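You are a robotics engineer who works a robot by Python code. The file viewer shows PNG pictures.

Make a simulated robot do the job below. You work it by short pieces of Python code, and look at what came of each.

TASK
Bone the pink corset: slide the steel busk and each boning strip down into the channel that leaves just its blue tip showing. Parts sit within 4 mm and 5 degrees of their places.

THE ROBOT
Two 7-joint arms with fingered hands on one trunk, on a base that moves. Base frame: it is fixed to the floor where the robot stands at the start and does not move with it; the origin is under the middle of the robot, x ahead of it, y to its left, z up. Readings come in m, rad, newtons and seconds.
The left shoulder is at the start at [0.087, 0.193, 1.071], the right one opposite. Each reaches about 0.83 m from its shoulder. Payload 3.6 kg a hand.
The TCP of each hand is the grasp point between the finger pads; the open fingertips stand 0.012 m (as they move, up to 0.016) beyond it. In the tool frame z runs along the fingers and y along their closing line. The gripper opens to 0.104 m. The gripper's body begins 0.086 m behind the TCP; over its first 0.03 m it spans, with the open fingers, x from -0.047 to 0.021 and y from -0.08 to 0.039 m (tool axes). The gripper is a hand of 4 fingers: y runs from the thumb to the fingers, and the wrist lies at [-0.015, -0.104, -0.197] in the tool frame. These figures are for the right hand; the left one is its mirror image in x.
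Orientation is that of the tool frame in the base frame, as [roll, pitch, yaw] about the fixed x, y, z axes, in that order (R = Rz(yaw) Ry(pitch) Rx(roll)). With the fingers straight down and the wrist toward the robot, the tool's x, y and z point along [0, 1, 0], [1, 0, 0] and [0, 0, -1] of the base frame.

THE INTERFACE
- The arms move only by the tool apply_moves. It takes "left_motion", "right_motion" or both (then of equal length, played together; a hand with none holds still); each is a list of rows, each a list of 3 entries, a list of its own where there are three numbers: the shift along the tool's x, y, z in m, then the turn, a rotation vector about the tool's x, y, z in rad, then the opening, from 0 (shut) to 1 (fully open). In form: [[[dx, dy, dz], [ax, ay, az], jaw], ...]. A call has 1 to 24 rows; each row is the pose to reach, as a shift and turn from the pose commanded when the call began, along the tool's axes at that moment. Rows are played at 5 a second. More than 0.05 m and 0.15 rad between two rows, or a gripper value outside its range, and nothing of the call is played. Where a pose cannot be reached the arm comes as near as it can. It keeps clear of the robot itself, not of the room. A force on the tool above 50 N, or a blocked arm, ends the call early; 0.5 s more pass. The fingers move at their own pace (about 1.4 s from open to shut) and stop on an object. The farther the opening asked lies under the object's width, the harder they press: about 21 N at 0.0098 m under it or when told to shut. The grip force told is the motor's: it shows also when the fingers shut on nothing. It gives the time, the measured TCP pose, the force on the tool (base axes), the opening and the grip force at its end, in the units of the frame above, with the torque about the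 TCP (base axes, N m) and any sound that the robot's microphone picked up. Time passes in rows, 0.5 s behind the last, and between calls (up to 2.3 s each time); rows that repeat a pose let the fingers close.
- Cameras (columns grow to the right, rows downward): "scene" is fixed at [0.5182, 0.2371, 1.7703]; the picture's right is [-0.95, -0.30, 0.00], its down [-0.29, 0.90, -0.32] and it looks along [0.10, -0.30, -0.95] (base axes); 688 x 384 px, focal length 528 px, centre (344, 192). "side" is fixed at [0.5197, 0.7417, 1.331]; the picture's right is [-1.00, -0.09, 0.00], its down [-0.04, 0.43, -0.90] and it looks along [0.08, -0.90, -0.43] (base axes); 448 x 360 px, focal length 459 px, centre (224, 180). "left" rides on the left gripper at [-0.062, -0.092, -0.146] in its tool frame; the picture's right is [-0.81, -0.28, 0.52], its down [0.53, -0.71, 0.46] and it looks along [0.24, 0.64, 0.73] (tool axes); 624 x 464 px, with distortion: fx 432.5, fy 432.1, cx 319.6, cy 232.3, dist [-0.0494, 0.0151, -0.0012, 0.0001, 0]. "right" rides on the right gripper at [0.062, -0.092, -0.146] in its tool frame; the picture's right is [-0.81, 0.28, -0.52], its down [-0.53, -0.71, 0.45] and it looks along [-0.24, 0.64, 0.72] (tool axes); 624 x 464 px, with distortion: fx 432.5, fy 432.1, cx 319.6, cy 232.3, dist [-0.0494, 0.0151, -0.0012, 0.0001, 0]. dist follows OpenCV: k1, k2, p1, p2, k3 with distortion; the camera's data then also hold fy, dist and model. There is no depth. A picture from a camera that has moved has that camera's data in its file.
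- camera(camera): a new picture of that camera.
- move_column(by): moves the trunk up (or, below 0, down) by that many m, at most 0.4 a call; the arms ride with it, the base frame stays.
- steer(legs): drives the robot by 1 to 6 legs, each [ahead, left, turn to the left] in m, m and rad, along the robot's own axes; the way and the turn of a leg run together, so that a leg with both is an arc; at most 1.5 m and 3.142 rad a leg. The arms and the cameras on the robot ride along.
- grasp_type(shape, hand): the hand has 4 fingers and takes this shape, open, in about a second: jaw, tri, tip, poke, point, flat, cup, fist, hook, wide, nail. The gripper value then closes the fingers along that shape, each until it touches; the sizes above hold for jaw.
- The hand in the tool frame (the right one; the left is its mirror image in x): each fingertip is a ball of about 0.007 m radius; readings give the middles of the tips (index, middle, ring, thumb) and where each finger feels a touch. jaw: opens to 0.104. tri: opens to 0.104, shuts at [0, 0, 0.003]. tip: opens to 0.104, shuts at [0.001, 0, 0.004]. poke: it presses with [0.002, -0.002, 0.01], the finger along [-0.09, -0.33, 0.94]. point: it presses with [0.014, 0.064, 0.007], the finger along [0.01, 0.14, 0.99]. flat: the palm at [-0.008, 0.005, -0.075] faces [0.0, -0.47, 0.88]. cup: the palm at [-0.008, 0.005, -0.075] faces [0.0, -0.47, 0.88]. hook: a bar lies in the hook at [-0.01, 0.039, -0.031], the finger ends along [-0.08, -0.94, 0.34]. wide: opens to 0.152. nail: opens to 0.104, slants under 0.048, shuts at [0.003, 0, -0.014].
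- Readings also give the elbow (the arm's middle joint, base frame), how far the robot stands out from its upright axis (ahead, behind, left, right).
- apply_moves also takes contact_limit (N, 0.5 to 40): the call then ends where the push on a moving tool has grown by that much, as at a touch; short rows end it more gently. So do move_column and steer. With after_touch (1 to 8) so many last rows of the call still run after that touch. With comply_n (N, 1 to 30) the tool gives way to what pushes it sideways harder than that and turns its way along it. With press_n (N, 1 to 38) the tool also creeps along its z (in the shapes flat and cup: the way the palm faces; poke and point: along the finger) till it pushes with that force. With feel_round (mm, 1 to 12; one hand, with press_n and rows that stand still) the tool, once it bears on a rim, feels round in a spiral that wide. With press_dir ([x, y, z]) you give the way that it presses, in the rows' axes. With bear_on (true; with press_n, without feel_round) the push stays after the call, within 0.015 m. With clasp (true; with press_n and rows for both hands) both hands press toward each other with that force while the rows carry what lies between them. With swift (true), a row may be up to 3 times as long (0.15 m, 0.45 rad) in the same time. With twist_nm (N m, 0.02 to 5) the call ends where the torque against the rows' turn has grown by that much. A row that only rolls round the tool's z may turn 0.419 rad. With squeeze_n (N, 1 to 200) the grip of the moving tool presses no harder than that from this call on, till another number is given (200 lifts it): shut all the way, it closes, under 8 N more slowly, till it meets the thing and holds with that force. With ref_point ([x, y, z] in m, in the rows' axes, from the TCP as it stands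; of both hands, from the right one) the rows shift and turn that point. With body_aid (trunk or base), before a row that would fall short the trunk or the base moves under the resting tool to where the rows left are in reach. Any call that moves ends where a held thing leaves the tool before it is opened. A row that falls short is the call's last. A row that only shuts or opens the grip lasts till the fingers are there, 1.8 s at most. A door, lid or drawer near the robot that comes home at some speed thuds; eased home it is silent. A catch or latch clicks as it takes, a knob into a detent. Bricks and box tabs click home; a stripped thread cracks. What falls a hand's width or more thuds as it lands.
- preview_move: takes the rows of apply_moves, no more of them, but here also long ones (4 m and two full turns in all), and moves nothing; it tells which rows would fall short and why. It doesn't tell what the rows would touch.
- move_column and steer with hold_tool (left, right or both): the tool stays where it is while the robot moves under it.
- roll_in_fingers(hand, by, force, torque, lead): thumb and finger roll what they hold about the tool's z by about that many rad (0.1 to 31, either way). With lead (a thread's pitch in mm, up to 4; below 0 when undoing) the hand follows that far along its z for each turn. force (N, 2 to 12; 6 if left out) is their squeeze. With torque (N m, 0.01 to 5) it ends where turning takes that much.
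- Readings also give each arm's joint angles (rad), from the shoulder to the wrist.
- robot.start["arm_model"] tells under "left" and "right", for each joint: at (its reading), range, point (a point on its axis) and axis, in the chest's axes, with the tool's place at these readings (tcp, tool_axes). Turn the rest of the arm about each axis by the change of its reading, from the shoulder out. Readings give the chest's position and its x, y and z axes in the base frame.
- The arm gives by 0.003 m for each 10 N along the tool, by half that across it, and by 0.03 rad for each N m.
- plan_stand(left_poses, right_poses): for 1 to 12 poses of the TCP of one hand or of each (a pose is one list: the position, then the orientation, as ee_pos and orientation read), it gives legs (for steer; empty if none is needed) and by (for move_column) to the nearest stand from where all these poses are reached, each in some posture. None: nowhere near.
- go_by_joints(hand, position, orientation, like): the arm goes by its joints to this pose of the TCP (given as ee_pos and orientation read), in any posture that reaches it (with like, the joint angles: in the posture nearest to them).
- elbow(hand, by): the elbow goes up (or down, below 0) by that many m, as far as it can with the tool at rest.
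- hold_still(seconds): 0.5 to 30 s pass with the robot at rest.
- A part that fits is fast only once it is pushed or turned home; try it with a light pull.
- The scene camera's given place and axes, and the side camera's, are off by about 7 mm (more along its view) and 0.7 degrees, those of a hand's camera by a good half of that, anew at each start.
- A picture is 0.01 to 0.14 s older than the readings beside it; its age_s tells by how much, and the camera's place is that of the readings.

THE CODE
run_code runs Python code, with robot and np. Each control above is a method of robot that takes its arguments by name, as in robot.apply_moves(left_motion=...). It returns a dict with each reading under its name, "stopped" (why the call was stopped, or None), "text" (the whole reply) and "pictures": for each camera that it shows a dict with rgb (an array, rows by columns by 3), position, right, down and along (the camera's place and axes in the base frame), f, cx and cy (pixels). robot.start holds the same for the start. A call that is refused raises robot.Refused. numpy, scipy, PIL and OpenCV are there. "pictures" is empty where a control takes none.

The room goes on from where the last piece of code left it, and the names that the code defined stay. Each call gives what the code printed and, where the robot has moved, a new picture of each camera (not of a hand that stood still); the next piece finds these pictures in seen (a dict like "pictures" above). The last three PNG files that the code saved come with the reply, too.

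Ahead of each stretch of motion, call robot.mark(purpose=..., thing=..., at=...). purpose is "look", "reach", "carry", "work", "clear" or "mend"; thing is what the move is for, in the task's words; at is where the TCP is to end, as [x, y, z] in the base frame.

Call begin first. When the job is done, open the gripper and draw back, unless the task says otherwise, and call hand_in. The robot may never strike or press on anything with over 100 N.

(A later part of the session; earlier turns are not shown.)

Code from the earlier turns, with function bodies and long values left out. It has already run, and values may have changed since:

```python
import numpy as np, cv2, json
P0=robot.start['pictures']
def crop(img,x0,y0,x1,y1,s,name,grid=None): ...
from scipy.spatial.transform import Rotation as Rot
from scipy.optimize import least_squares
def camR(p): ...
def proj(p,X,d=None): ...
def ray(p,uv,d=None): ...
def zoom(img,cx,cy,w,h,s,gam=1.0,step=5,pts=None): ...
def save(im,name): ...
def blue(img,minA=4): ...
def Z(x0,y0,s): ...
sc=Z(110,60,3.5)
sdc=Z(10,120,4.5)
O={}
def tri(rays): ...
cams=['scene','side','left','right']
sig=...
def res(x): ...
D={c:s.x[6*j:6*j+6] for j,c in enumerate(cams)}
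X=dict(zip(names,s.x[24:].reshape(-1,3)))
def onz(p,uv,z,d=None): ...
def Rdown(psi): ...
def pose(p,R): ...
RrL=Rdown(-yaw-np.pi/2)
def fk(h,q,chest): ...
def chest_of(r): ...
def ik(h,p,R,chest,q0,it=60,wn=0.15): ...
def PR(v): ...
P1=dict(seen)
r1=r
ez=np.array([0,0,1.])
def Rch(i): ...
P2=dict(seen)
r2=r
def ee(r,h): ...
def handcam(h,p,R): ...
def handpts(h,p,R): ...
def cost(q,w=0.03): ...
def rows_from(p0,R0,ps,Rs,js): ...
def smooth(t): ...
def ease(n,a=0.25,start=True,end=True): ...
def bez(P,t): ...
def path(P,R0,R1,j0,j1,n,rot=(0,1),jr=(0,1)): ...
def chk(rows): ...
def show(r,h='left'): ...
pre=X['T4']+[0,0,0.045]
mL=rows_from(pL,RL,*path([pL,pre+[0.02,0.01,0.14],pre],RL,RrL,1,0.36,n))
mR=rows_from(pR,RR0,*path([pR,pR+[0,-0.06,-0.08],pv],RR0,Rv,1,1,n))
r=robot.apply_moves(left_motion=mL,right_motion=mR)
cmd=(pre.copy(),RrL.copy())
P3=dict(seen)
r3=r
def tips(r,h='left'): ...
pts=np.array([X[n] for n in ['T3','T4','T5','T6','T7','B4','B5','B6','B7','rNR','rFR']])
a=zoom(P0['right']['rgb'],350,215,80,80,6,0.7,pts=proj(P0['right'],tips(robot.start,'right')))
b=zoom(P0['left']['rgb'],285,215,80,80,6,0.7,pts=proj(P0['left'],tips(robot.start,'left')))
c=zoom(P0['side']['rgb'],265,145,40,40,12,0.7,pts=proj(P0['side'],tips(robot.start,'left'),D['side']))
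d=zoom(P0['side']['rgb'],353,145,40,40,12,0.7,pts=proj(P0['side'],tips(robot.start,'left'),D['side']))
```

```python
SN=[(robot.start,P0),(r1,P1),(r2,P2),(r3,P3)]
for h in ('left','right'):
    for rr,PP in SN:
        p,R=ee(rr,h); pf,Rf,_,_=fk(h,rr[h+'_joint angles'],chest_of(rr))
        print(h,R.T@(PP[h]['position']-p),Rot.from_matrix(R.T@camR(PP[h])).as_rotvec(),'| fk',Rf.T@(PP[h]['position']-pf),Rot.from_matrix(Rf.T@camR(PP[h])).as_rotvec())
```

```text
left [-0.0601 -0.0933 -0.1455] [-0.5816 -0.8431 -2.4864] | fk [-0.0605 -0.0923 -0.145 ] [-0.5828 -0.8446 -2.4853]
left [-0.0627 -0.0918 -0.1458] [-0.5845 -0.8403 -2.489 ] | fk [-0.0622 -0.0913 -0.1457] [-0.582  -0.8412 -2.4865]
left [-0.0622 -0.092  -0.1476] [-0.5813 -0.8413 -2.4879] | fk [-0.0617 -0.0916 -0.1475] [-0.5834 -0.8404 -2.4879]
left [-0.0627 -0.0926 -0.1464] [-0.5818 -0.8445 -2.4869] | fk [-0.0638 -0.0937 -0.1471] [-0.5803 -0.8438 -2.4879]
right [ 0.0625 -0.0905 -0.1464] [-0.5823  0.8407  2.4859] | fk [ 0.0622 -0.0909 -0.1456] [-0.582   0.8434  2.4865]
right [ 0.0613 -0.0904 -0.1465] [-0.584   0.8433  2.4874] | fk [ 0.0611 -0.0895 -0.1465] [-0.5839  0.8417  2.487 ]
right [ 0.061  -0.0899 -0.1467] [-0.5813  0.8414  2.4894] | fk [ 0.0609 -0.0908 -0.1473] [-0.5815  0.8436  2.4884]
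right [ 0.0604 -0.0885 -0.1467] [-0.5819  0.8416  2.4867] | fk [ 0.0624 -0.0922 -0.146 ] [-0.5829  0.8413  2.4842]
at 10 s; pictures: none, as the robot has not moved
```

```python
CN={'left':(np.array([-0.062,-0.092,-0.146]),Rot.from_rotvec([-0.5822,-0.8423,-2.4872]).as_matrix()),
    'right':(np.array([0.062,-0.092,-0.146]),Rot.from_rotvec([-0.5822,0.8423,2.4872]).as_matrix())}
def best_ee(rr,h,pic=None):
    p,R=ee(rr,h); pf,Rf,_,_=fk(h,rr[h+'_joint angles'],chest_of(rr)); ps=[p,pf]; Rs=[R,Rf]
    if pic is not None:
        Rk=camR(pic)@CN[h][1].T; Rs.append(Rk); ps.append(pic['position']-Rk@CN[h][0])
    return np.mean(ps,0),Rot.from_matrix(Rs).mean().as_matrix()
def mkcam(h,p,R,d=None):
    c={k:v for k,v in P0[h].items() if k!='rgb'}
    if h in CN: Rk=R@CN[h][1]; pos=p+R@CN[h][0]
    else: Rk=camR(c); pos=c['position']
    if d is not None: pos=pos+Rk@d[:3]; Rk=Rk@Rot.from_rotvec(d[3:]).as_matrix()
    c.update(position=pos,right=Rk[:,0],down=Rk[:,1],along=Rk[:,2]); return c
def pert(p,R,e): return p+e[:3],Rot.from_rotvec(e[3:]).as_matrix()@R
V={} # view -> (cam, snapshot idx, obs)
for c in cams: V[c+'0']=(c,0,{n:O[n][c] for n in O if c in O[n]})
l3=Z(260,135,4); r3z=Z(50,150,4.3); l2=Z(355,200,4.6)
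V['left3']=('left',3,dict(T7=(302.3,151.7),T6=(347.1,227.4),T5=(393.1,303.8),T4=(364.0,335.8),B7=l3(510,438),B6=l3(601,612),B5=l3(703,815),B4=l3(822,1060),rNR=l3(543,335),tNR=l3(748,165)))
V['scene0'][2]['tNR']=sc(1122,368); V['side0'][2]['tNR']=sdc(1231,512); X['tNR']=np.array([0.4669,-0.2022,0.7345])
V['right3']=('right',3,dict(M2=r3z(75,80),M4=r3z(274,121),M5=r3z(550,293),M6=r3z(620,242),M7=r3z(876,412),sFL=r3z(459,560),sFR=r3z(1083,848),gR0=r3z(1043,519),gR1=r3z(1057,546),gR2=r3z(1071,570),gR3=r3z(1085,594),gR4=r3z(1098,617),E7r=r3z(1042,648),E6r=r3z(953,627),E5r=r3z(855,597),E4r=r3z(778,575)))
V['left2']=('left',2,dict(M1=l2(137,765),M2=l2(217,630),M4=l2(635,367),M5=l2(895,327),M6=l2(1115,115),gL0=l2(132,826),gL1=l2(163,832),gL2=l2(193,838),gL3=l2(221,845),gL4=l2(249,850),E2l=l2(510,798),E3l=l2(637,740),E4l=l2(765,683),E4r=l2(843,641),E5r=l2(968,563),E6r=l2(1100,487)))
V['left1']=('left',1,dict(T4=(541.3,247.1),T5=(601.4,258.9)))
V['right1']=('right',1,dict(T4=(25.3,230.5),T5=(66.8,294.8)))
FT=[('right',0,'right',1,(359.5,232.5)),('right',0,'right',0,(333.7,215.3)),('left',0,'left',1,(273.2,230.5)),('left',0,'left',0,(299.5,213.7)),
    ('left',3,'left',0,(322.5,258.3)),('left',3,'left',1,(291.5,277.8)),('side',0,'left',3,(356,155.2)),('side',0,'left',2,(262.4,159.1)),
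    ('side',3,'left',3,(218.6,169.6)),('side',3,'left',0,(229.0,158.2))]
names=list(X); EE={(h,i):best_ee(SN[i][0],h,SN[i][1][h]) for h in CN for i in range(4)}; ek=list(EE)
def unpack(x):
    Dd=dict(zip(cams,x[:24].reshape(4,6))); E=dict(zip(ek,x[24:24+6*len(ek)].reshape(-1,6))); XX=dict(zip(names,x[24+6*len(ek):].reshape(-1,3))); return Dd,E,XX
def vcam(c,i,Dd,E): return mkcam(c,*(pert(*EE[c,i],E[c,i]) if c in CN else (None,None)),Dd[c])
def res(x,verbose=False):
    Dd,E,XX=unpack(x); out=[]
    for v,(c,i,ob) in V.items():
        e=proj(vcam(c,i,Dd,E),[XX[n] for n in ob])-np.array(list(ob.values())); out.append((e/0.5).ravel())
        if verbose: print(v,np.round(np.sqrt((e**2).mean()),2),{n:np.round(q,1).tolist() for n,q in zip(ob,e) if np.abs(q).max()>1})
    for c,i,h,k,uv in FT:
        p,R=pert(*EE[h,i],E[h,i]); e=proj(vcam(c,i,Dd,E),p+R@np.array(SN[i][0][h+'_fingertips'][k]))[0]-uv; out.append(e/(2.0 if c!='side' else 0.8))
        if verbose: print(c,i,k,np.round(e,1))
    for c in cams: out.append(Dd[c]/sig[c])
    for k in ek: out.append(E[k]/np.array([.0006]*3+[.0013]*3))
    return np.concatenate(out)
x0=np.r_[np.concatenate([D[c] for c in cams]),np.zeros(6*len(ek)),np.concatenate([X[n] for n in names])]
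s=least_squares(res,x0,loss='soft_l1',f_scale=2,x_scale=1e-3,max_nfev=30)
Xold=X; D,E,X=unpack(s.x); res(s.x,True); print(D)
for n in names:
    if n[0] in 'TBME': print(n,X[n],(X[n]-Xold[n])*1000)
print(pert(*EE['left',3],E['left',3])[0],cmd[0])
```

```text
scene0 0.35 {'B4': [0.0, -1.2], 'sFL': [-0.9, -1.0], 'E7r': [-0.0, 1.1]}
side0 0.24 {}
left0 0.23 {}
right0 0.34 {'sFR': [1.0, 1.3], 'M5': [1.1, 0.6]}
left3 0.24 {}
right3 0.27 {}
left2 0.33 {'M5': [-0.2, 1.1], 'E6r': [-0.1, -1.0]}
left1 0.23 {}
right1 0.23 {}
right 0 1 [ 0.1 -0.1]
right 0 0 [ 1.3 -0.2]
left 0 1 [-0.5 -0.7]
left 0 0 [-0.  -1.2]
left 3 0 [-1.   0.6]
left 3 1 [1.3 1.6]
side 0 3 [-0.4  0.1]
side 0 2 [-0.4  0.1]
side 3 3 [-0.3 -0.5]
side 3 0 [ 0.1 -0.2]
{'scene': array([-0.0027,  0.0046, -0.0066,  0.0017,  0.0048, -0.0056]), 'side': array([ 0.001 ,  0.0002, -0.0011, -0.0044,  0.0016, -0.0032]), 'left': array([ 0.0007,  0.0024, -0.0023,  0.0084,  0.0011,  0.0008]), 'right': array([ 0.0019,  0.0001, -0.005 ,  0.003 ,  0.0013,  0.0082])}
T1 [0.6035 0.2202 0.9221] [-0.4288 -0.5888  0.7048]
T2 [0.5979 0.1596 0.9565] [-0.7006 -0.8072  0.8127]
T3 [0.5918 0.1013 0.886 ] [-0.8579 -1.1155  0.7346]
T4 [0.5862 0.0474 0.9857] [-1.5647 -1.1433  1.4417]
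T5 [ 0.5807 -0.014   0.8865] [-1.3548 -1.5252  1.1534]
T6 [ 0.5752 -0.073   0.9213] [-1.5991 -1.6898  1.6   ]
T7 [ 0.5687 -0.1399  0.9555] [-1.6948 -1.886   1.4927]
B1 [0.6036 0.2241 0.7888] [-0.2366 -0.7382  0.439 ]
B2 [0.5972 0.1637 0.7872] [-0.4936 -0.9589  0.5194]
B3 [0.5916 0.1032 0.7863] [-0.7209 -1.1641  0.5982]
B4 [0.5867 0.0439 0.7868] [-0.7629 -1.3694  0.6533]
B5 [ 0.5804 -0.016   0.7854] [-1.5715 -1.5476  1.6584]
B6 [ 0.5738 -0.0754  0.7859] [-1.2318 -1.7693  0.8768]
B7 [ 0.5681 -0.1365  0.7858] [-1.303  -2.027   0.9139]
M1 [0.8312 0.1828 0.9542] [ 0.5062 -1.4745  1.4412]
M2 [0.8275 0.1362 1.0028] [ 0.311  -1.5692  1.2299]
M3 [0.8211 0.0764 0.9607] [-0.055 -1.852  1.616]
M4 [0.8154 0.0209 1.015 ] [-0.2586 -1.9124  2.2106]
M5 [ 0.8095 -0.0352  0.9622] [ 0.0703 -3.0163  1.5248]
M6 [ 0.8045 -0.0943  1.0032] [-0.7695 -2.0284  2.009 ]
M7 [ 0.7984 -0.14    0.9555] [-0.8354 -2.5102  1.9139]
E1l [0.8263 0.1656 0.8201] [ 0.2051 -1.5044  1.3067]
E2l [0.8215 0.1207 0.7982] [-0.219  -1.8414  1.3693]
E3l [0.8173 0.0774 0.7909] [-0.516  -1.8487  1.5607]
E4l [0.8138 0.0352 0.7785] [-0.4484 -2.0695  1.4281]
E4r [0.8107 0.0082 0.7789] [-0.7299 -1.8354  2.0694]
E5r [ 0.8061 -0.0342  0.7922] [-1.307 -2.18   2.227]
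E6r [ 0.8025 -0.0773  0.7981] [-1.385  -2.062   2.2009]
E7r [ 0.7971 -0.1228  0.8205] [-1.4627 -2.2083  2.3706]
[0.5867 0.0493 1.0302] [0.5877 0.0485 1.0292]
at 10 s; pictures: none, as the robot has not moved
```

```python
yaw=np.radians(5.62); ex=np.array([np.cos(-yaw),np.sin(-yaw),0]); ey=np.array([-ex[1],ex[0],0])
Rc=Rdown(-yaw); RrL=Rdown(-yaw-np.pi/2)
cur=pert(*EE['left',3],E['left',3])
def go(ps,Rs,js,**kw):
    global r,cur
    rows=rows_from(cur[0],cur[1],ps,Rs,js)
    r=robot.apply_moves(left_motion=rows,**kw)
    pic=r['pictures'].get('left')
    m=best_ee(r,'left',pic)
    print('aim',np.round(ps[-1],4),'got',m[0],'d(mm)',np.round((m[0]-ps[-1])*1000,1),'dR(deg)',np.round(np.degrees(Rot.from_matrix(m[1]@Rs[-1].T).as_rotvec()),2))
    cur=(np.array(ps[-1]),Rs[-1]) if r['stopped'] is None else m
    return r
g=np.array([0.5862,0.0440,0.9835])
robot.mark(purpose='reach',thing='steel busk',at=g.tolist())
ps,Rs,js=path([cur[0],g+[0,0,0.025],g],cur[1],RrL,0.36,0.30,5)
go(ps+[g],Rs+[RrL],js+[0.0]); print(r['text'])
```

```text
aim [0.5862 0.044  0.9835] got [0.5871 0.0421 0.9829] d(mm) [ 0.9 -1.9 -0.6] dR(deg) [-0.12 -0.15 -0.24]
time: 13.3
left_ee_pos: [0.5874, 0.0426, 0.9827]
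left_orientation: [3.14, -0.003, -0.102]
left_wrist_force: [-0.3, -0.5, -0.7]
left_moment: [-0.03, 0.0, -0.04]
left_width: 0.0
left_grip_force: 20.7
left_shape: tri
left_fingertips: [[-0.0067, 0.0043, 0.0023], [0.006, 0.0034, 0.0039], [0.0256, -0.0071, -0.0586], [-0.0013, -0.0093, 0.0016]]
left_touch: [[-0.008, 0.0001, 0.0033], [0.0058, -0.0011, 0.0043], -, [-0.0012, -0.003, 0.0016]]
left_joint angles: [1.159, 1.035, -1.107, 2.164, 1.573, -1.086, -0.614]
left_elbow: [0.4681, 0.3978, 1.1723]
right_ee_pos: [0.7073, -0.3036, 1.1009]
right_orientation: [-2.818, -0.831, 1.513]
right_wrist_force: [0.1, 0.2, 0.3]
right_moment: [0.01, 0.03, -0.01]
right_width: 0.1038
right_grip_force: 0.1
right_shape: jaw
right_fingertips: [[0.0054, 0.0585, 0.0029], [-0.0112, 0.0588, 0.0038], [-0.0282, 0.0588, 0.0007], [-0.0003, -0.0592, 0.0024]]
right_joint angles: [1.33, 1.093, -0.969, 1.489, -1.103, 1.145, -2.845]
right_elbow: [0.3773, -0.5081, 1.2097]
left joints allow a turn about the tool's z of: [3.142, -1.047]
trunk travel left (down, up): [-0.499, 0.037]
robot x, y, heading: [0.2377, -0.0313, -0.097]
stands out: [0.581, 0.26, 0.519, 0.533]
chest position: [0.2538, -0.0343, 1.2809]
chest axes: [[0.9589, -0.0962, -0.2668], [0.0998, 0.995, 0.0], [0.2655, -0.0266, 0.9637]]
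at 13 s; pictures: scene, left, side
```

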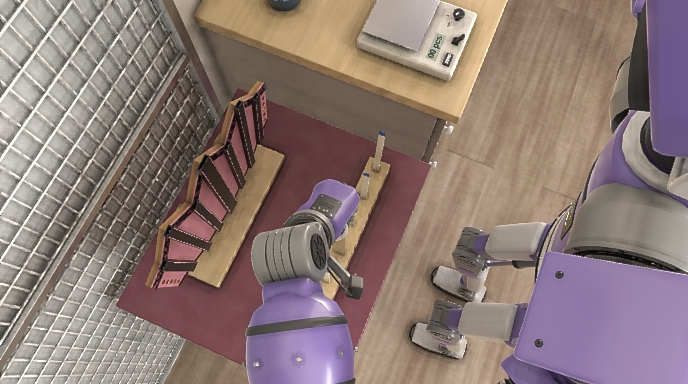

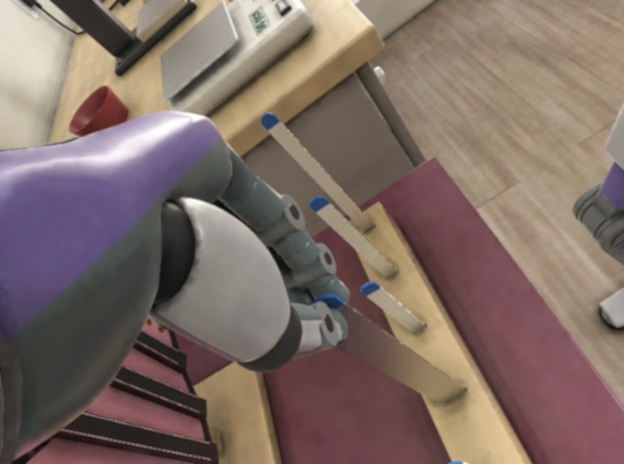

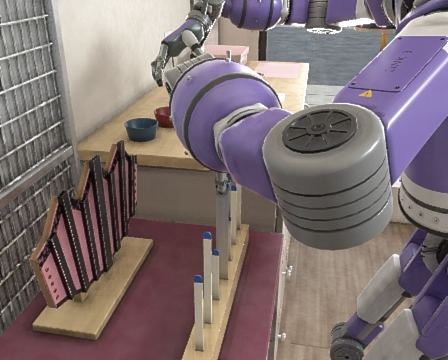

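```python
P4=dict(seen); r4=r
robot.mark(purpose='carry',thing='steel busk',at=[0.8154,0.0209,1.285])
ps,Rs,js=path([g,g+[0,0,0.075]],RrL,RrL,0,0,7)
go(ps,Rs,js); show(r)
```

```text
aim [0.5862 0.044  1.0585] got [0.5869 0.0423 1.0583] d(mm) [ 0.7 -1.7 -0.2] dR(deg) [-0.01 -0.1  -0.23]
t 15.2 stopped None
   left_ee_pos [0.5865, 0.0427, 1.0586]
   left_orientation [-3.141, -0.001, -0.101]
   left_wrist_force [0.5, 0.0, -0.4]
   left_moment [-0.02, 0.03, -0.02]
   left_width 0.0
   left_grip_force 20.7
   left_shape tri
   left_fingertips [[-0.0083, 0.0048, 0.0033], [0.0102, 0.0027, 0.0036], [0.0254, -0.0052, -0.0646], [-0.0002, -0.0068, 0.0023]]
   left_touch [[-0.009, -0.0007, 0.0028], [0.0096, -0.0024, 0.0043], None, [-0.0004, -0.0032, 0.0019]]
   left_joint angles [1.297, 1.038, -1.007, 2.215, 1.71, -1.223, -0.513]
   left_elbow [0.4747, 0.3961, 1.1967]
at 15 s; pictures: scene, left, side
```

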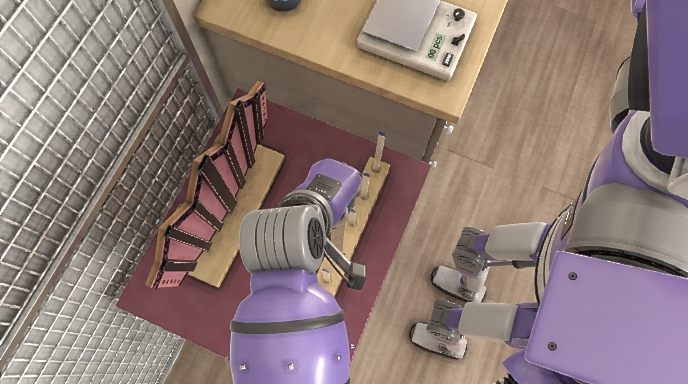

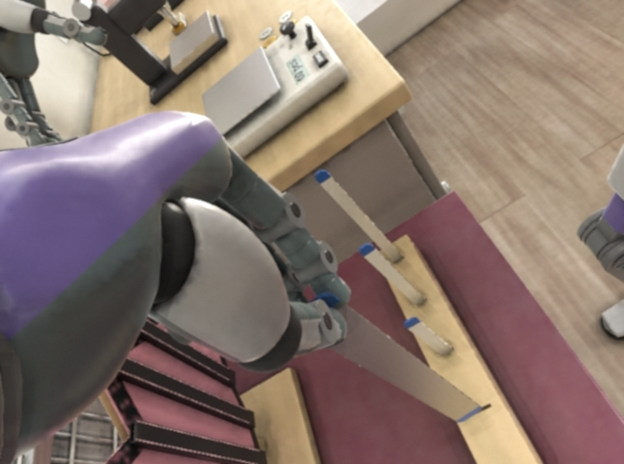

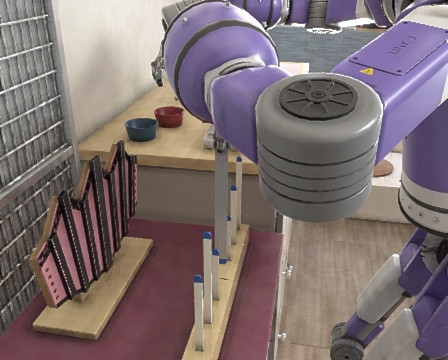

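```python
P5=dict(seen); r5=r
save(zoom(P5['left']['rgb'],405,360,220,170,5.5,0.8),'a.png')
save(zoom(P5['side']['rgb'],222,215,60,160,7,0.8),'b.png')
save(zoom(P4['left']['rgb'],385,340,220,170,5.5,0.8),'c.png')
```

```text
at 15 s; pictures: a.png, b.png, c.png
```

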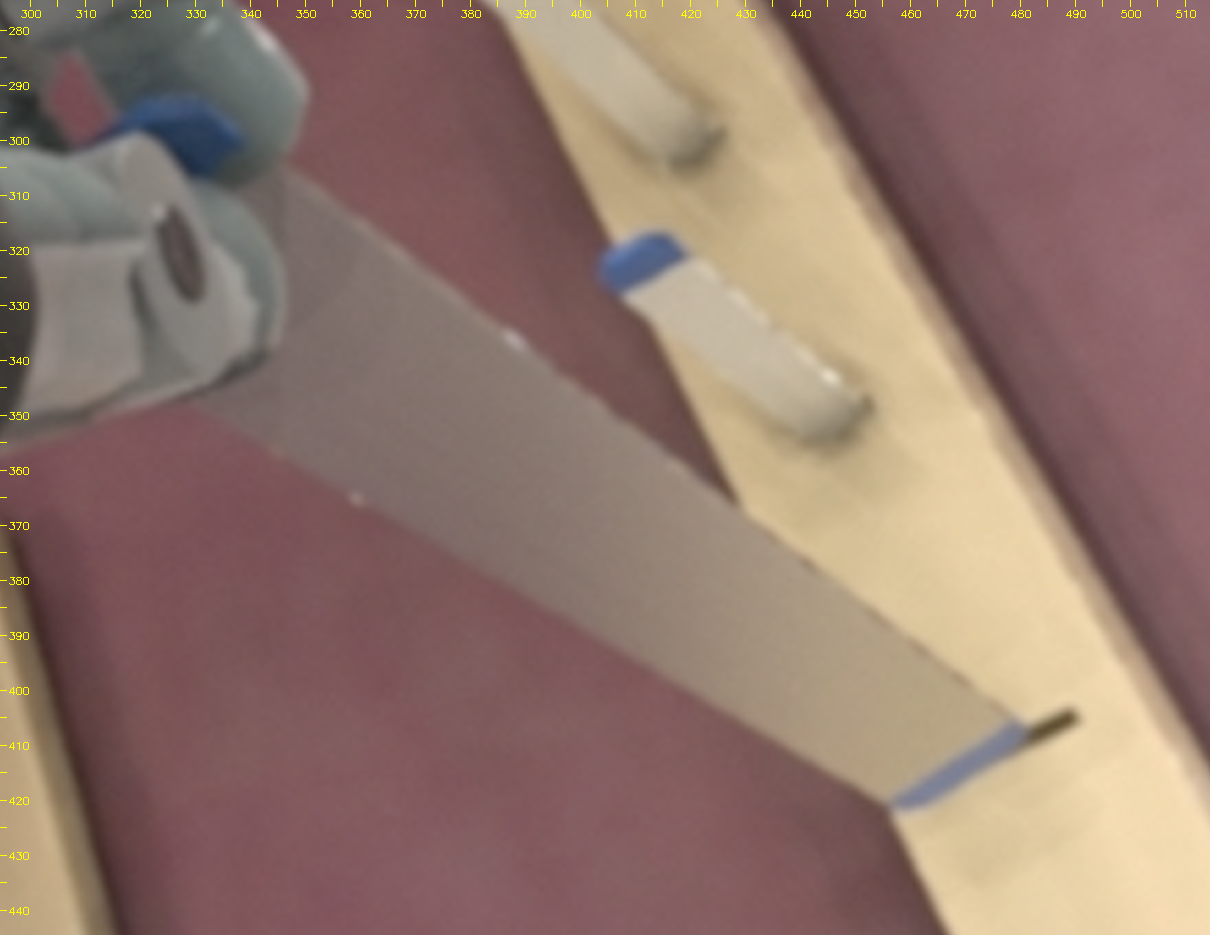

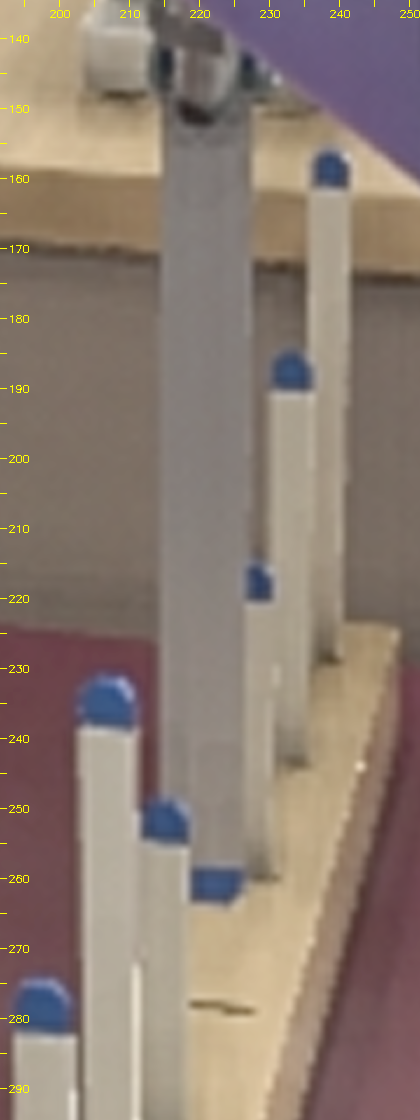

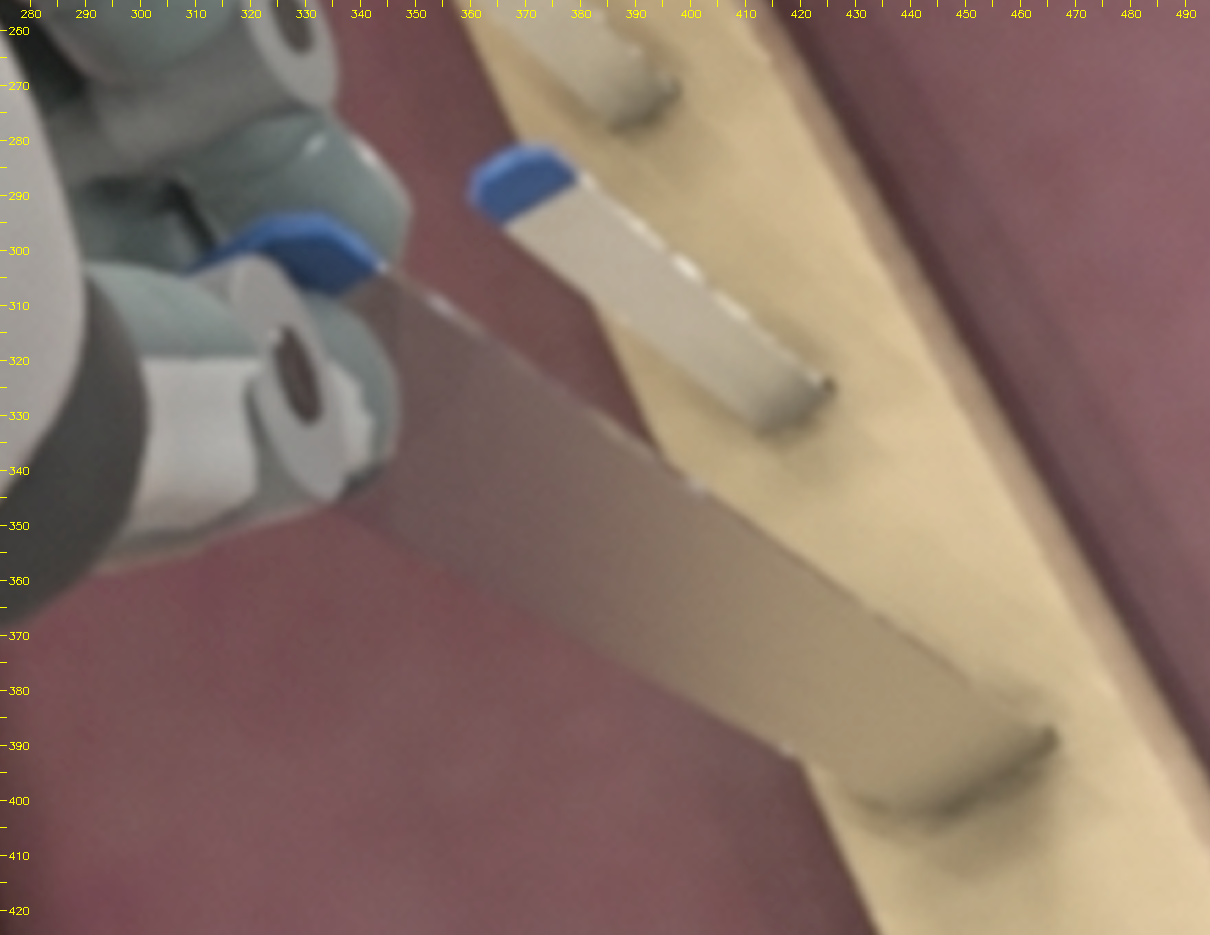

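```python
from scipy.ndimage import map_coordinates, gaussian_filter1d
def samp(img,uv):
    return np.stack([map_coordinates(img[...,k],[uv[...,1],uv[...,0]],order=3,mode='nearest',prefilter=False) for k in range(3)],-1)
from scipy.ndimage import spline_filter
_pc={}
def prep(img):
    k=id(img)
    if k not in _pc: _pc[k]=(img,np.stack([spline_filter(img[...,c].astype(float),3) for c in range(3)],-1))
    return _pc[k][1]
def edge_search(img,uv,nrm,Rr,mode=None,tang=1.5):
    F=prep(img); s=np.arange(-Rr-1,Rr+1.01,0.2); tg=np.stack([-nrm[:,1],nrm[:,0]],1)
    prof=np.mean([samp(F,uv[:,None]+s[None,:,None]*nrm[:,None]+k*tg[:,None]) for k in np.linspace(-tang,tang,5)],0)
    gr=gaussian_filter1d(prof,2.5,axis=1,order=1)/0.2
    if mode is None: G=np.linalg.norm(gr,axis=2)
    else: G=np.maximum(np.einsum('ijk,ik->ij',gr,mode),0)
    Gw=G*np.exp(-0.5*(s/(1.2*Rr))**2); Gw[:,np.abs(s)>Rr]=0
    j=np.clip(Gw.argmax(1),1,len(s)-2); i=np.arange(len(j))
    for _ in range(3):
        j=np.clip(j+(G[i,j+1]>G[i,j])*1-(G[i,j-1]>G[i,j])*1,1,len(s)-2)
    den=G[i,j-1]-2*G[i,j]+G[i,j+1]; off=np.where(den<-1e-6,0.5*(G[i,j-1]-G[i,j+1])/np.minimum(den,-1e-6),0)
    d=s[j]+0.2*np.clip(off,-1,1); ok=(np.abs(d)<Rr)&(uv[:,0]>2)&(uv[:,1]>2)&(uv[:,0]<img.shape[1]-3)&(uv[:,1]<img.shape[0]-3)
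    return d,G[i,j]*ok
# strip frame: origin lower end; x width, y thickness, z points DOWN along the strip (like the tool)
def strip_samples(cam,b,R,dim,hmax,hmin=0.014,n=24,ends=True):
    W,T,hb=dim; c=R.T@(cam['position']-b); out=[]
    sy=np.sign(c[1]); sx=np.sign(c[0])
    for side in (-1,1):
        yy=sy*(-1 if (side==sx and abs(c[0])>W/2) else 1)
        for h in np.linspace(hmin,hmax,n): out.append((side,yy,h,0,0))
    if ends:
        for f in np.linspace(-.7,.7,5): out.append((f,sy,0,1,1))
        for f in np.linspace(-.4,.4,3): out.append((f,sy,0,0,2))
    return np.array(out)
def strip_pts(S,b,R,dim):
    W,T,hb=dim; L=np.stack([S[:,0]*W/2,S[:,1]*T/2,-(S[:,2]+S[:,3]*hb)],1)
    tg=np.where((S[:,4]==0)[:,None],[0,0,1.],[1.,0,0])
    return b+L@R.T,tg@R.T
def fit_strip(views,b,R,dim,prior=None,free_dim=False,rads=(3,2,1.5,1.2),verbose=True):
    dim=np.array(dim,float); dim0=dim.copy()
    for Rr in rads:
        ob=[]
        for cam,img,o in views:
            S=strip_samples(cam,b,R,dim,o.get('hmax',.15),o.get('hmin',.014),ends=o.get('ends',True))
            Xs,tg=strip_pts(S,b,R,dim); uv=proj(cam,Xs); t=proj(cam,Xs+1e-3*tg)-uv; t/=np.linalg.norm(t,axis=1)[:,None]; nr=np.stack([t[:,1],-t[:,0]],1)
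            d,G=edge_search(img,uv,nr,Rr*o.get('rs',1),tang=1.0); w=np.clip((G-3)/15,0,1)*o.get('w',1)*np.where(S[:,4]>0,1.5,1)
            ob.append((cam,S,uv+d[:,None]*nr,nr,w))
        def f(x):
            bb=b+x[:3]; RR=R@Rot.from_rotvec(x[3:6]).as_matrix(); dd=dim+x[6:9]
            o=[np.sum((proj(cam,strip_pts(S,bb,RR,dd)[0])-q)*nr,1)*w/0.4 for cam,S,q,nr,w in ob]
            o.append((dd-dim0)/(1e-3 if free_dim else 1e-6)); o.append(x[:6]/[.02,.02,.02,.2,.2,.2])
            if prior is not None: o.append(prior(bb,RR))
            return np.concatenate(o)
        s=least_squares(f,np.zeros(9),loss='cauchy',f_scale=1.5,x_scale=[1e-3]*3+[1e-2]*3+[1e-3]*3)
        b=b+s.x[:3]; R=R@Rot.from_rotvec(s.x[3:6]).as_matrix(); dim=dim+s.x[6:]
    if verbose:
        for cam,S,q,nr,w in ob:
            e=np.sum((proj(cam,strip_pts(S,b,R,dim)[0])-q)*nr,1); m=w>0.2
            print('   view n',m.sum(),'med|e|',np.round(np.median(np.abs(e[m])),2) if m.any() else None,'ends',np.round(e[S[:,4]>0],1))
    return b,R,dim,ob
def outline(b,R,dim,L):
    W,T,hb=dim; segs=[]
    for y in (-T/2,T/2):
        P=[(-W/2,-L),(-W/2,-.005),(-W/2+.004,0),(W/2-.004,0),(W/2,-.005),(W/2,-L),(-W/2,-L)]
        segs.append(b+np.array([[x,y,z] for x,z in P])@R.T); segs.append(b+np.array([[-W/2,y,-hb],[W/2,y,-hb]])@R.T)
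    return segs
def overlay(img,cam,cx,cy,w,h,s,segs,gam=0.6,cols=None,pts=None):
    c=zoom(img,cx,cy,w,h,s,gam,pts=pts); x0=int(round(cx-w/2)); y0=int(round(cy-h/2))
    for k,sg in enumerate(segs):
        sg=np.concatenate([np.linspace(a,b_,6) for a,b_ in zip(sg[:-1],sg[1:])])
        uv=(proj(cam,sg)-[x0,y0]+0.5)*s-0.5
        cv2.polylines(c,[np.round(uv*16).astype(np.int32)],False,(0,255,0) if cols is None else cols[k],1,cv2.LINE_AA,4)
    return c
camS=mkcam('side',None,None,D['side']); camT=mkcam('scene',None,None,D['scene']); camRt=vcam('right',3,D,E)
imR=robot.camera(camera='right')['pictures']['right']['rgb']
p5,R5=best_ee(r5,'left',P5['left']); cL=mkcam('left',p5,R5,D['left'])
b0=tri([ray(cL,(469,415.5)),ray(camS,(221,263))]); print(b0,R5.T@(b0-p5))
def grip_prior(p,R,gp=(0,-0.0012,0.003),sg=0.001):
    G=p+R@np.array(gp)
    return lambda b,RR:(RR.T@(G-b))[:2]/[2*sg,sg]
def aim(b,top,R):
    z=(b-top)/np.linalg.norm(b-top); y=R[:,1]-z*(R[:,1]@z); y/=np.linalg.norm(y); return np.array([np.cross(y,z),y,z]).T
b,Rb,dimB,ob=fit_strip([(cL,P5['left']['rgb'],dict(hmax=.20)),(camS,P5['side']['rgb'],dict(hmax=.21,hmin=.03))],b0,aim(b0,p5,R5),(0.022,0.002,0.010),grip_prior(p5,R5),free_dim=True)
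print('in hand',R5.T@(b-p5),np.degrees(Rot.from_matrix(R5.T@Rb).as_rotvec()),dimB)
save(overlay(P5['left']['rgb'],cL,405,360,220,170,5.5,outline(b,Rb,dimB,.25)),'a.png')
save(overlay(imR,camRt,70,400,140,128,7,outline(b,Rb,dimB,.25)),'b.png')
```

```text
[0.5885 0.0524 0.8285] [-0.0004 -0.0104  0.2298]
   view n 55 med|e| 0.11 ends [ 0.1  0.1  0.3  0.1  0.  -0.4 -0.  -0.1]
   view n 55 med|e| 0.09 ends [-0.1 -0.1 -0.2  1.2  1.1  0.1  0.1 -0.1]
in hand [-0.0003 -0.0106  0.2307] [ 2.156   0.036  -6.0868] [0.0221 0.0013 0.0114]
at 15 s; pictures: a.png, b.png
```

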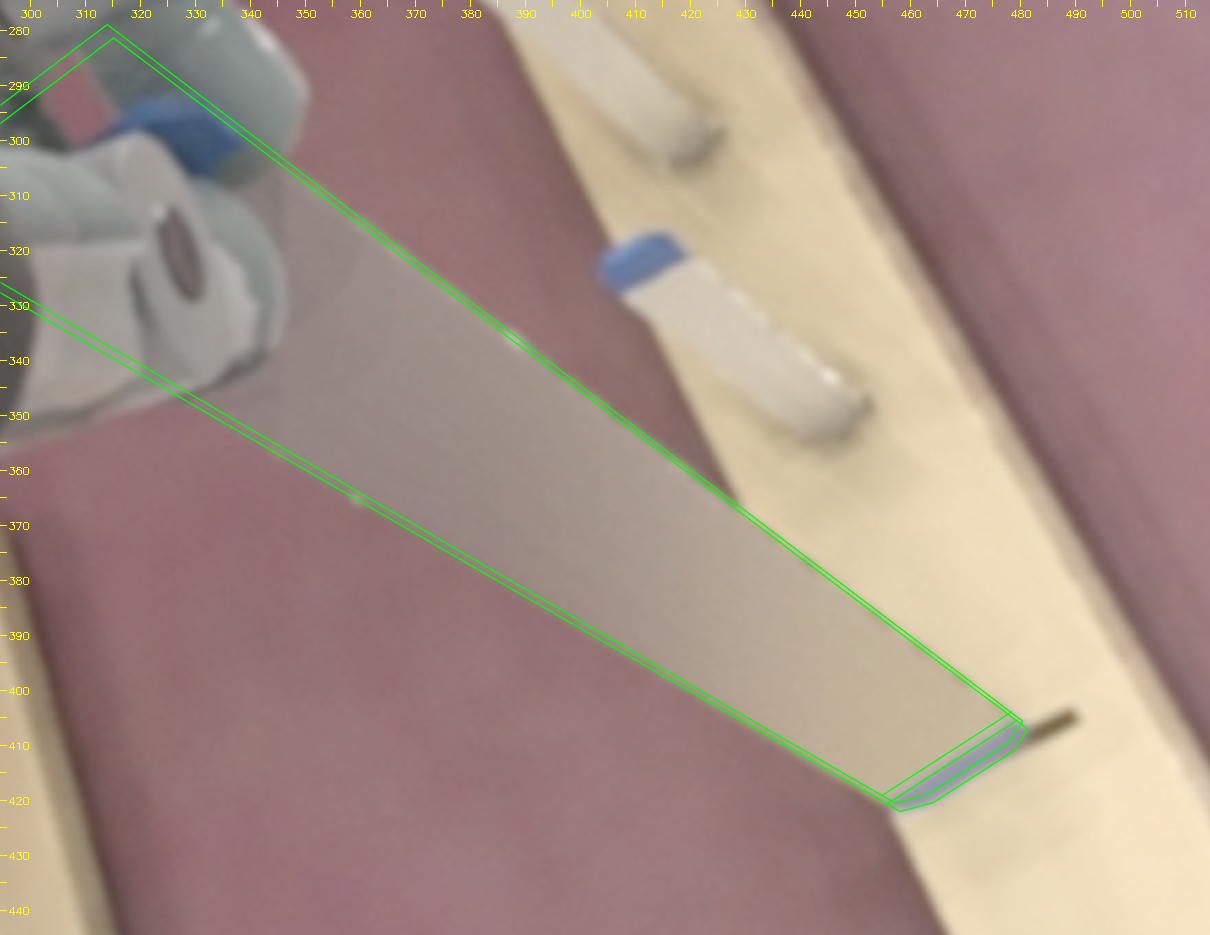

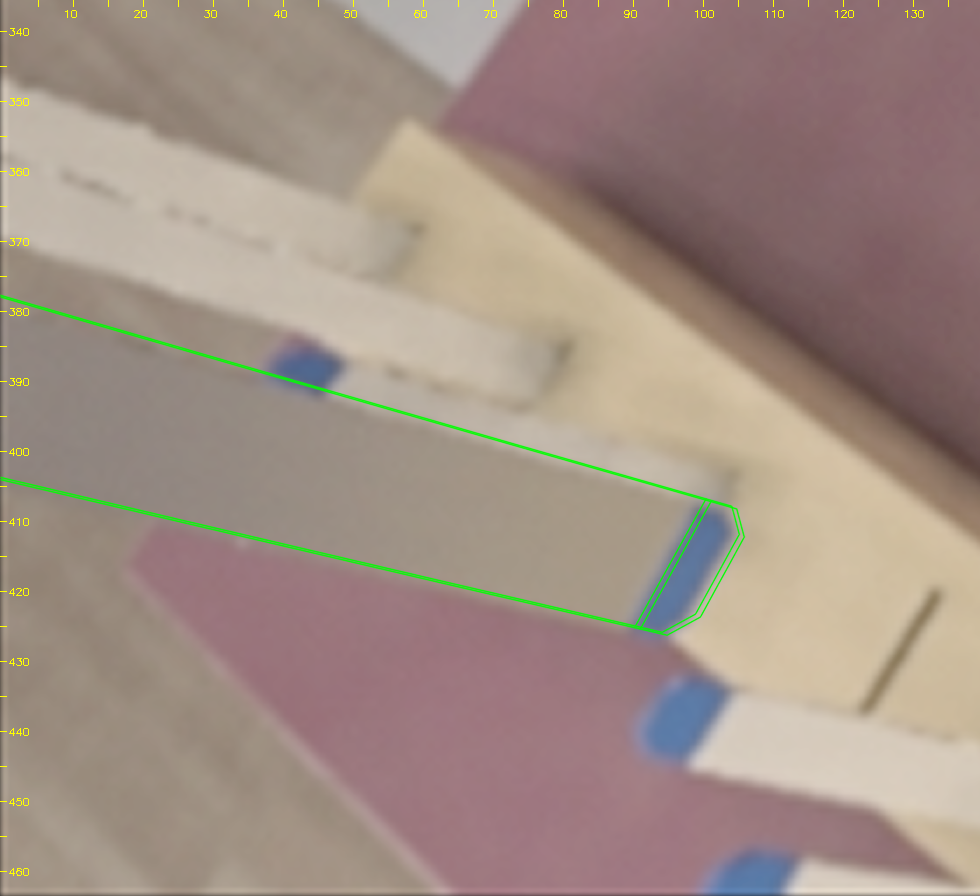

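```python
C0=X['M4'].copy()
for n in names:
    if n[0] in 'MEg': print(n,np.round(np.array([(X[n]-C0)@ex,(X[n]-C0)@ey,(X[n]-C0)[2]])*1000,1))
a=zoom(imR,115,185,120,60,10,0.45); b_=zoom(imR,215,228,120,70,10,0.45)
save(np.vstack([a,b_]),'a.png')
save(np.vstack([zoom(P2['left']['rgb'],430,335,120,80,8,0.45),zoom(P2['left']['rgb'],545,255,120,80,8,0.45)]),'b.png')
```

```text
gL0 [   3.2  184.5 -105.9]
gL1 [   3.2  181.3 -121.6]
gL2 [   3.5  178.3 -137.8]
gL3 [   3.1  175.2 -153.3]
gL4 [   3.1  171.8 -168.7]
gR0 [   3.2 -183.3 -106.4]
gR1 [   3.1 -180.3 -121.9]
gR2 [   3.2 -177.  -137.8]
gR3 [   3.2 -174.1 -153.6]
gR4 [   3.2 -170.8 -169.8]
M1 [ -0.1 162.7 -60.7]
M2 [  0.7 115.9 -12.2]
M3 [  0.2  55.8 -54.2]
M4 [0. 0. 0.]
M5 [ -0.5 -56.3 -52.7]
M6 [   0.4 -115.7  -11.8]
M7 [  -1.2 -161.7  -59.5]
E1l [  -3.4  145.1 -194.9]
E2l [  -3.7  100.  -216.7]
E3l [  -3.7   56.4 -224.1]
E4l [  -3.    14.1 -236.4]
E4r [  -3.5  -13.1 -236. ]
E5r [  -3.9  -55.7 -222.7]
E6r [  -3.3  -99.  -216.8]
E7r [  -4.1 -144.8 -194.5]
at 15 s; pictures: a.png, b.png
```

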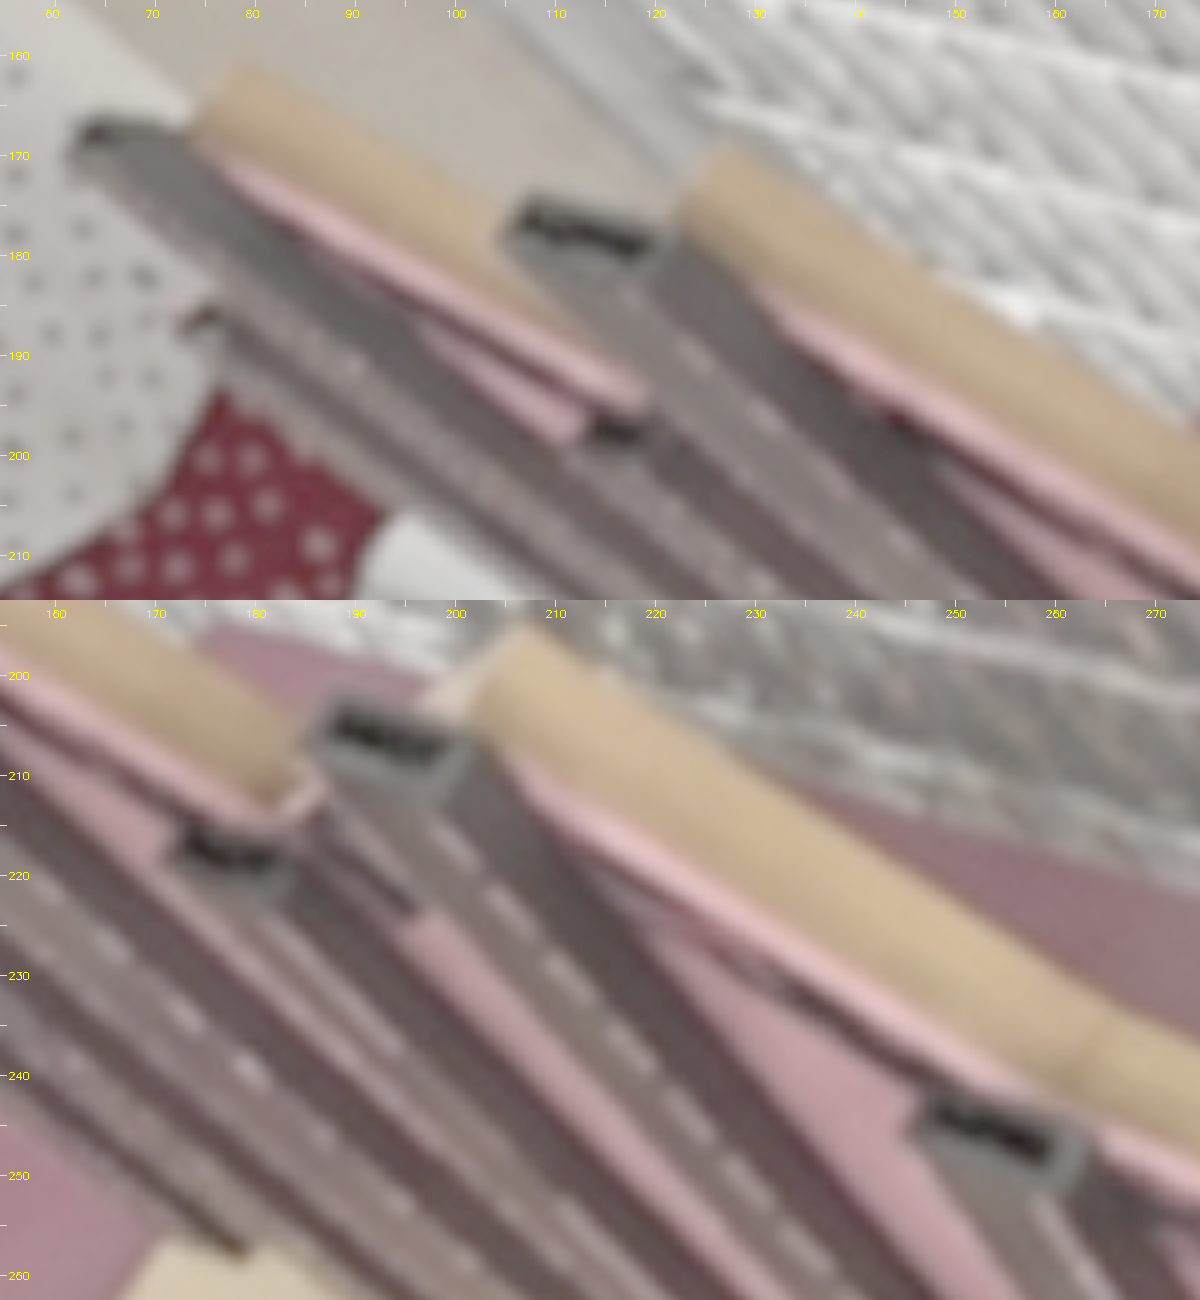

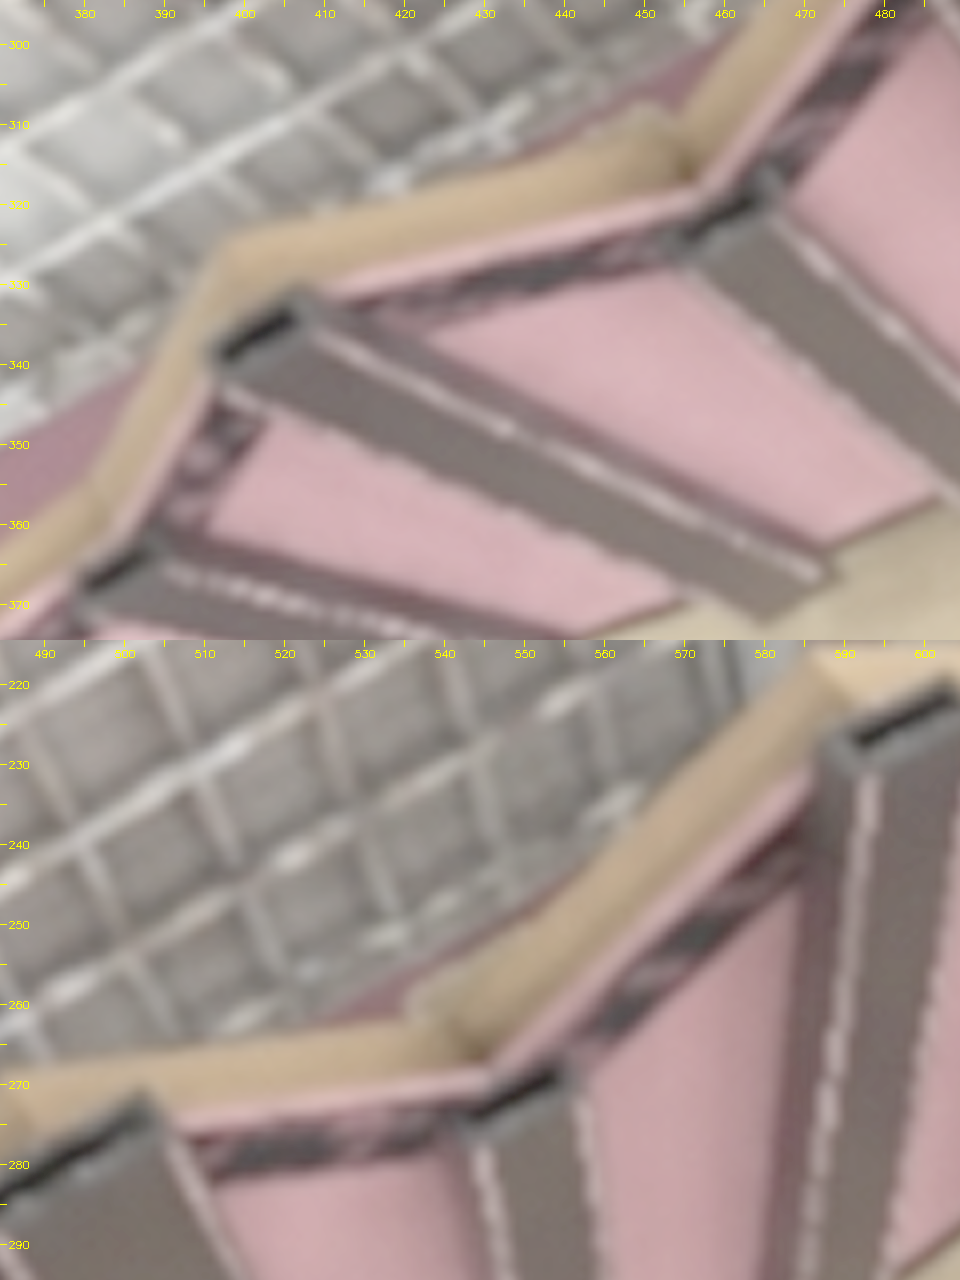

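```python
def dark_centroid(img,cam,M,Rm,Wd):
    F=prep(img); c=proj(cam,M)[0]
    A=np.stack([proj(cam,M+Rm[:,0]*(Wd/2+.001))[0]-c,proj(cam,M+Rm[:,1]*0.0028)[0]-c],1)
    gx,gy=np.meshgrid(np.linspace(-1,1,41),np.linspace(-1,1,21))
    for _ in range(4):
        uv=c+np.stack([gx,gy],-1)@A.T; g=samp(F,uv).mean(-1)
        lo=np.percentile(g,3); w=np.clip(lo+0.6*(np.percentile(g,70)-lo)-g,0,None)
        c=(uv*w[...,None]).sum((0,1))/w.sum()
    return c
fan={1:11,2:7,3:3,4:0,5:-3,6:-7,7:-11}
def Rch(i): return Rot.from_rotvec(-ex*np.radians(fan[i])).as_matrix()@Rc
uz={1:(.1622,-.0601),2:(.1158,-.012),3:(.056,-.0534),4:(0,0)}
def Mpos(i,C=None,uzz=None):
    u,z=(uzz or uz)[min(i,8-i)]; return (C0 if C is None else C)+ey*u*(1 if i<=4 else -1)+ez*z
camL2=vcam('left',2,D,E); MV=[]
for nm,cam,img,ids in (('right',camRt,imR,(3,4,5,6,7)),('left2',camL2,P2['left']['rgb'],(1,2,3,4,5,6)),('scene',camT,P1['scene']['rgb'],range(1,8))):
    for i in ids:
        c=dark_centroid(img,cam,Mpos(i),Rch(i),0.024 if i==4 else 0.014); MV.append((nm,cam,i,c))
        q=onz(cam,c,Mpos(i)[2])-Mpos(i)
        print(nm,i,np.round(c-proj(cam,Mpos(i))[0],2),'mm',np.round([q@ex*1000,q@ey*1000],2))
```

```text
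right 3 [-1.48  0.07] mm [-0.69  2.4 ]
right 4 [0.15 0.56] mm [-0.58 -0.91]
right 5 [-0.82  0.58] mm [-0.92  0.55]
right 6 [-0.87  0.26] mm [-0.5   0.79]
right 7 [-0.48  0.92] mm [-1.03 -0.09]
left2 1 [-0.24  0.31] mm [-0.2   0.44]
left2 2 [-0.06 -0.18] mm [ 0.22 -0.03]
left2 3 [ 0.92 -0.59] mm [ 0.08 -1.26]
left2 4 [-1.47  0.93] mm [-0.08  1.76]
left2 5 [ 0.53 -0.45] mm [ 0.15 -0.74]
left2 6 [-0.32 -0.22] mm [0.38 0.07]
scene 1 [ 0.21 -0.26] mm [-0.1  -0.49]
scene 2 [ 0.11 -0.6 ] mm [ 0.31 -0.88]
scene 3 [ 0.06 -0.23] mm [ 0.1  -0.38]
scene 4 [-0.47  0.95] mm [-0.08  1.68]
scene 5 [-0.17  0.21] mm [0.09 0.46]
scene 6 [ 0.23 -0.83] mm [ 0.35 -1.5 ]
scene 7 [0.07 0.13] mm [-0.22  0.18]
at 15 s; pictures: none, as the robot has not moved
```

```python
inh=(R5.T@(b-p5),R5.T@Rb)
def tool_for(bt,Rt,inh):
    R=Rt@inh[1].T; return bt-R@inh[0],R
ph,Rh=tool_for(Mpos(4)-Rch(4)[:,2]*0.015,Rch(4),inh)
robot.mark(purpose='carry',thing='steel busk',at=ph.tolist())
p0=cur[0]
ps,Rs,js=path([p0,p0+[0.03,0,0.10],np.r_[ph[:2]-ex[:2]*0.12,ph[2]+0.01],ph],cur[1],Rh,0,0,18,rot=(0.08,0.95))
print(np.round([p+R@inh[0] for p,R in zip(ps,Rs)],3)[::2],chk(rows_from(*cur,ps,Rs,js)))
pv_=robot.preview_move(left_motion=rows_from(*cur,ps,Rs,js)); print(pv_['text'])
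if 'every row is in reach' in pv_['text']:
    go(ps,Rs,js); show(r)
```

```text
[[0.588 0.055 0.83 ]
 [0.594 0.054 0.85 ]
 [0.611 0.052 0.89 ]
 [0.635 0.048 0.932]
 [0.666 0.043 0.97 ]
 [0.703 0.037 1.001]
 [0.746 0.03  1.022]
 [0.789 0.024 1.03 ]
 [0.813 0.021 1.03 ]] (np.float64(0.0249), np.float64(0.124))
every row is in reach
left fingertips at the last pose, as now bent (base frame): [[0.821, 0.009, 1.258], [0.823, 0.027, 1.257], [0.816, 0.044, 1.325], [0.811, 0.02, 1.258]]
aim [0.8173 0.0204 1.2609] got [0.8189 0.0171 1.2595] d(mm) [ 1.5 -3.3 -1.4] dR(deg) [-0.02 -0.01 -0.22]
t 19.3 stopped None
   left_ee_pos [0.8183, 0.0179, 1.2597]
   left_orientation [3.103, -0.001, 1.363]
   left_wrist_force [-0.1, -0.3, -1.9]
   left_moment [0.01, 0.0, -0.03]
   left_width 0.0
   left_grip_force 21.2
   left_shape tri
   left_fingertips [[-0.0088, 0.0048, 0.0033], [0.0083, 0.003, 0.0041], [0.0252, -0.0041, -0.0649], [-0.0002, -0.0068, 0.0023]]
   left_touch [[-0.0089, 0.0006, 0.0027], [0.0086, -0.001, 0.0042], None, [0.0, -0.0028, 0.0029]]
   left_joint angles [1.932, 0.56, -1.122, 1.56, 1.121, -1.609, 0.782]
   left_elbow [0.5822, 0.2721, 1.3141]
at 19 s; pictures: scene, left, side
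```

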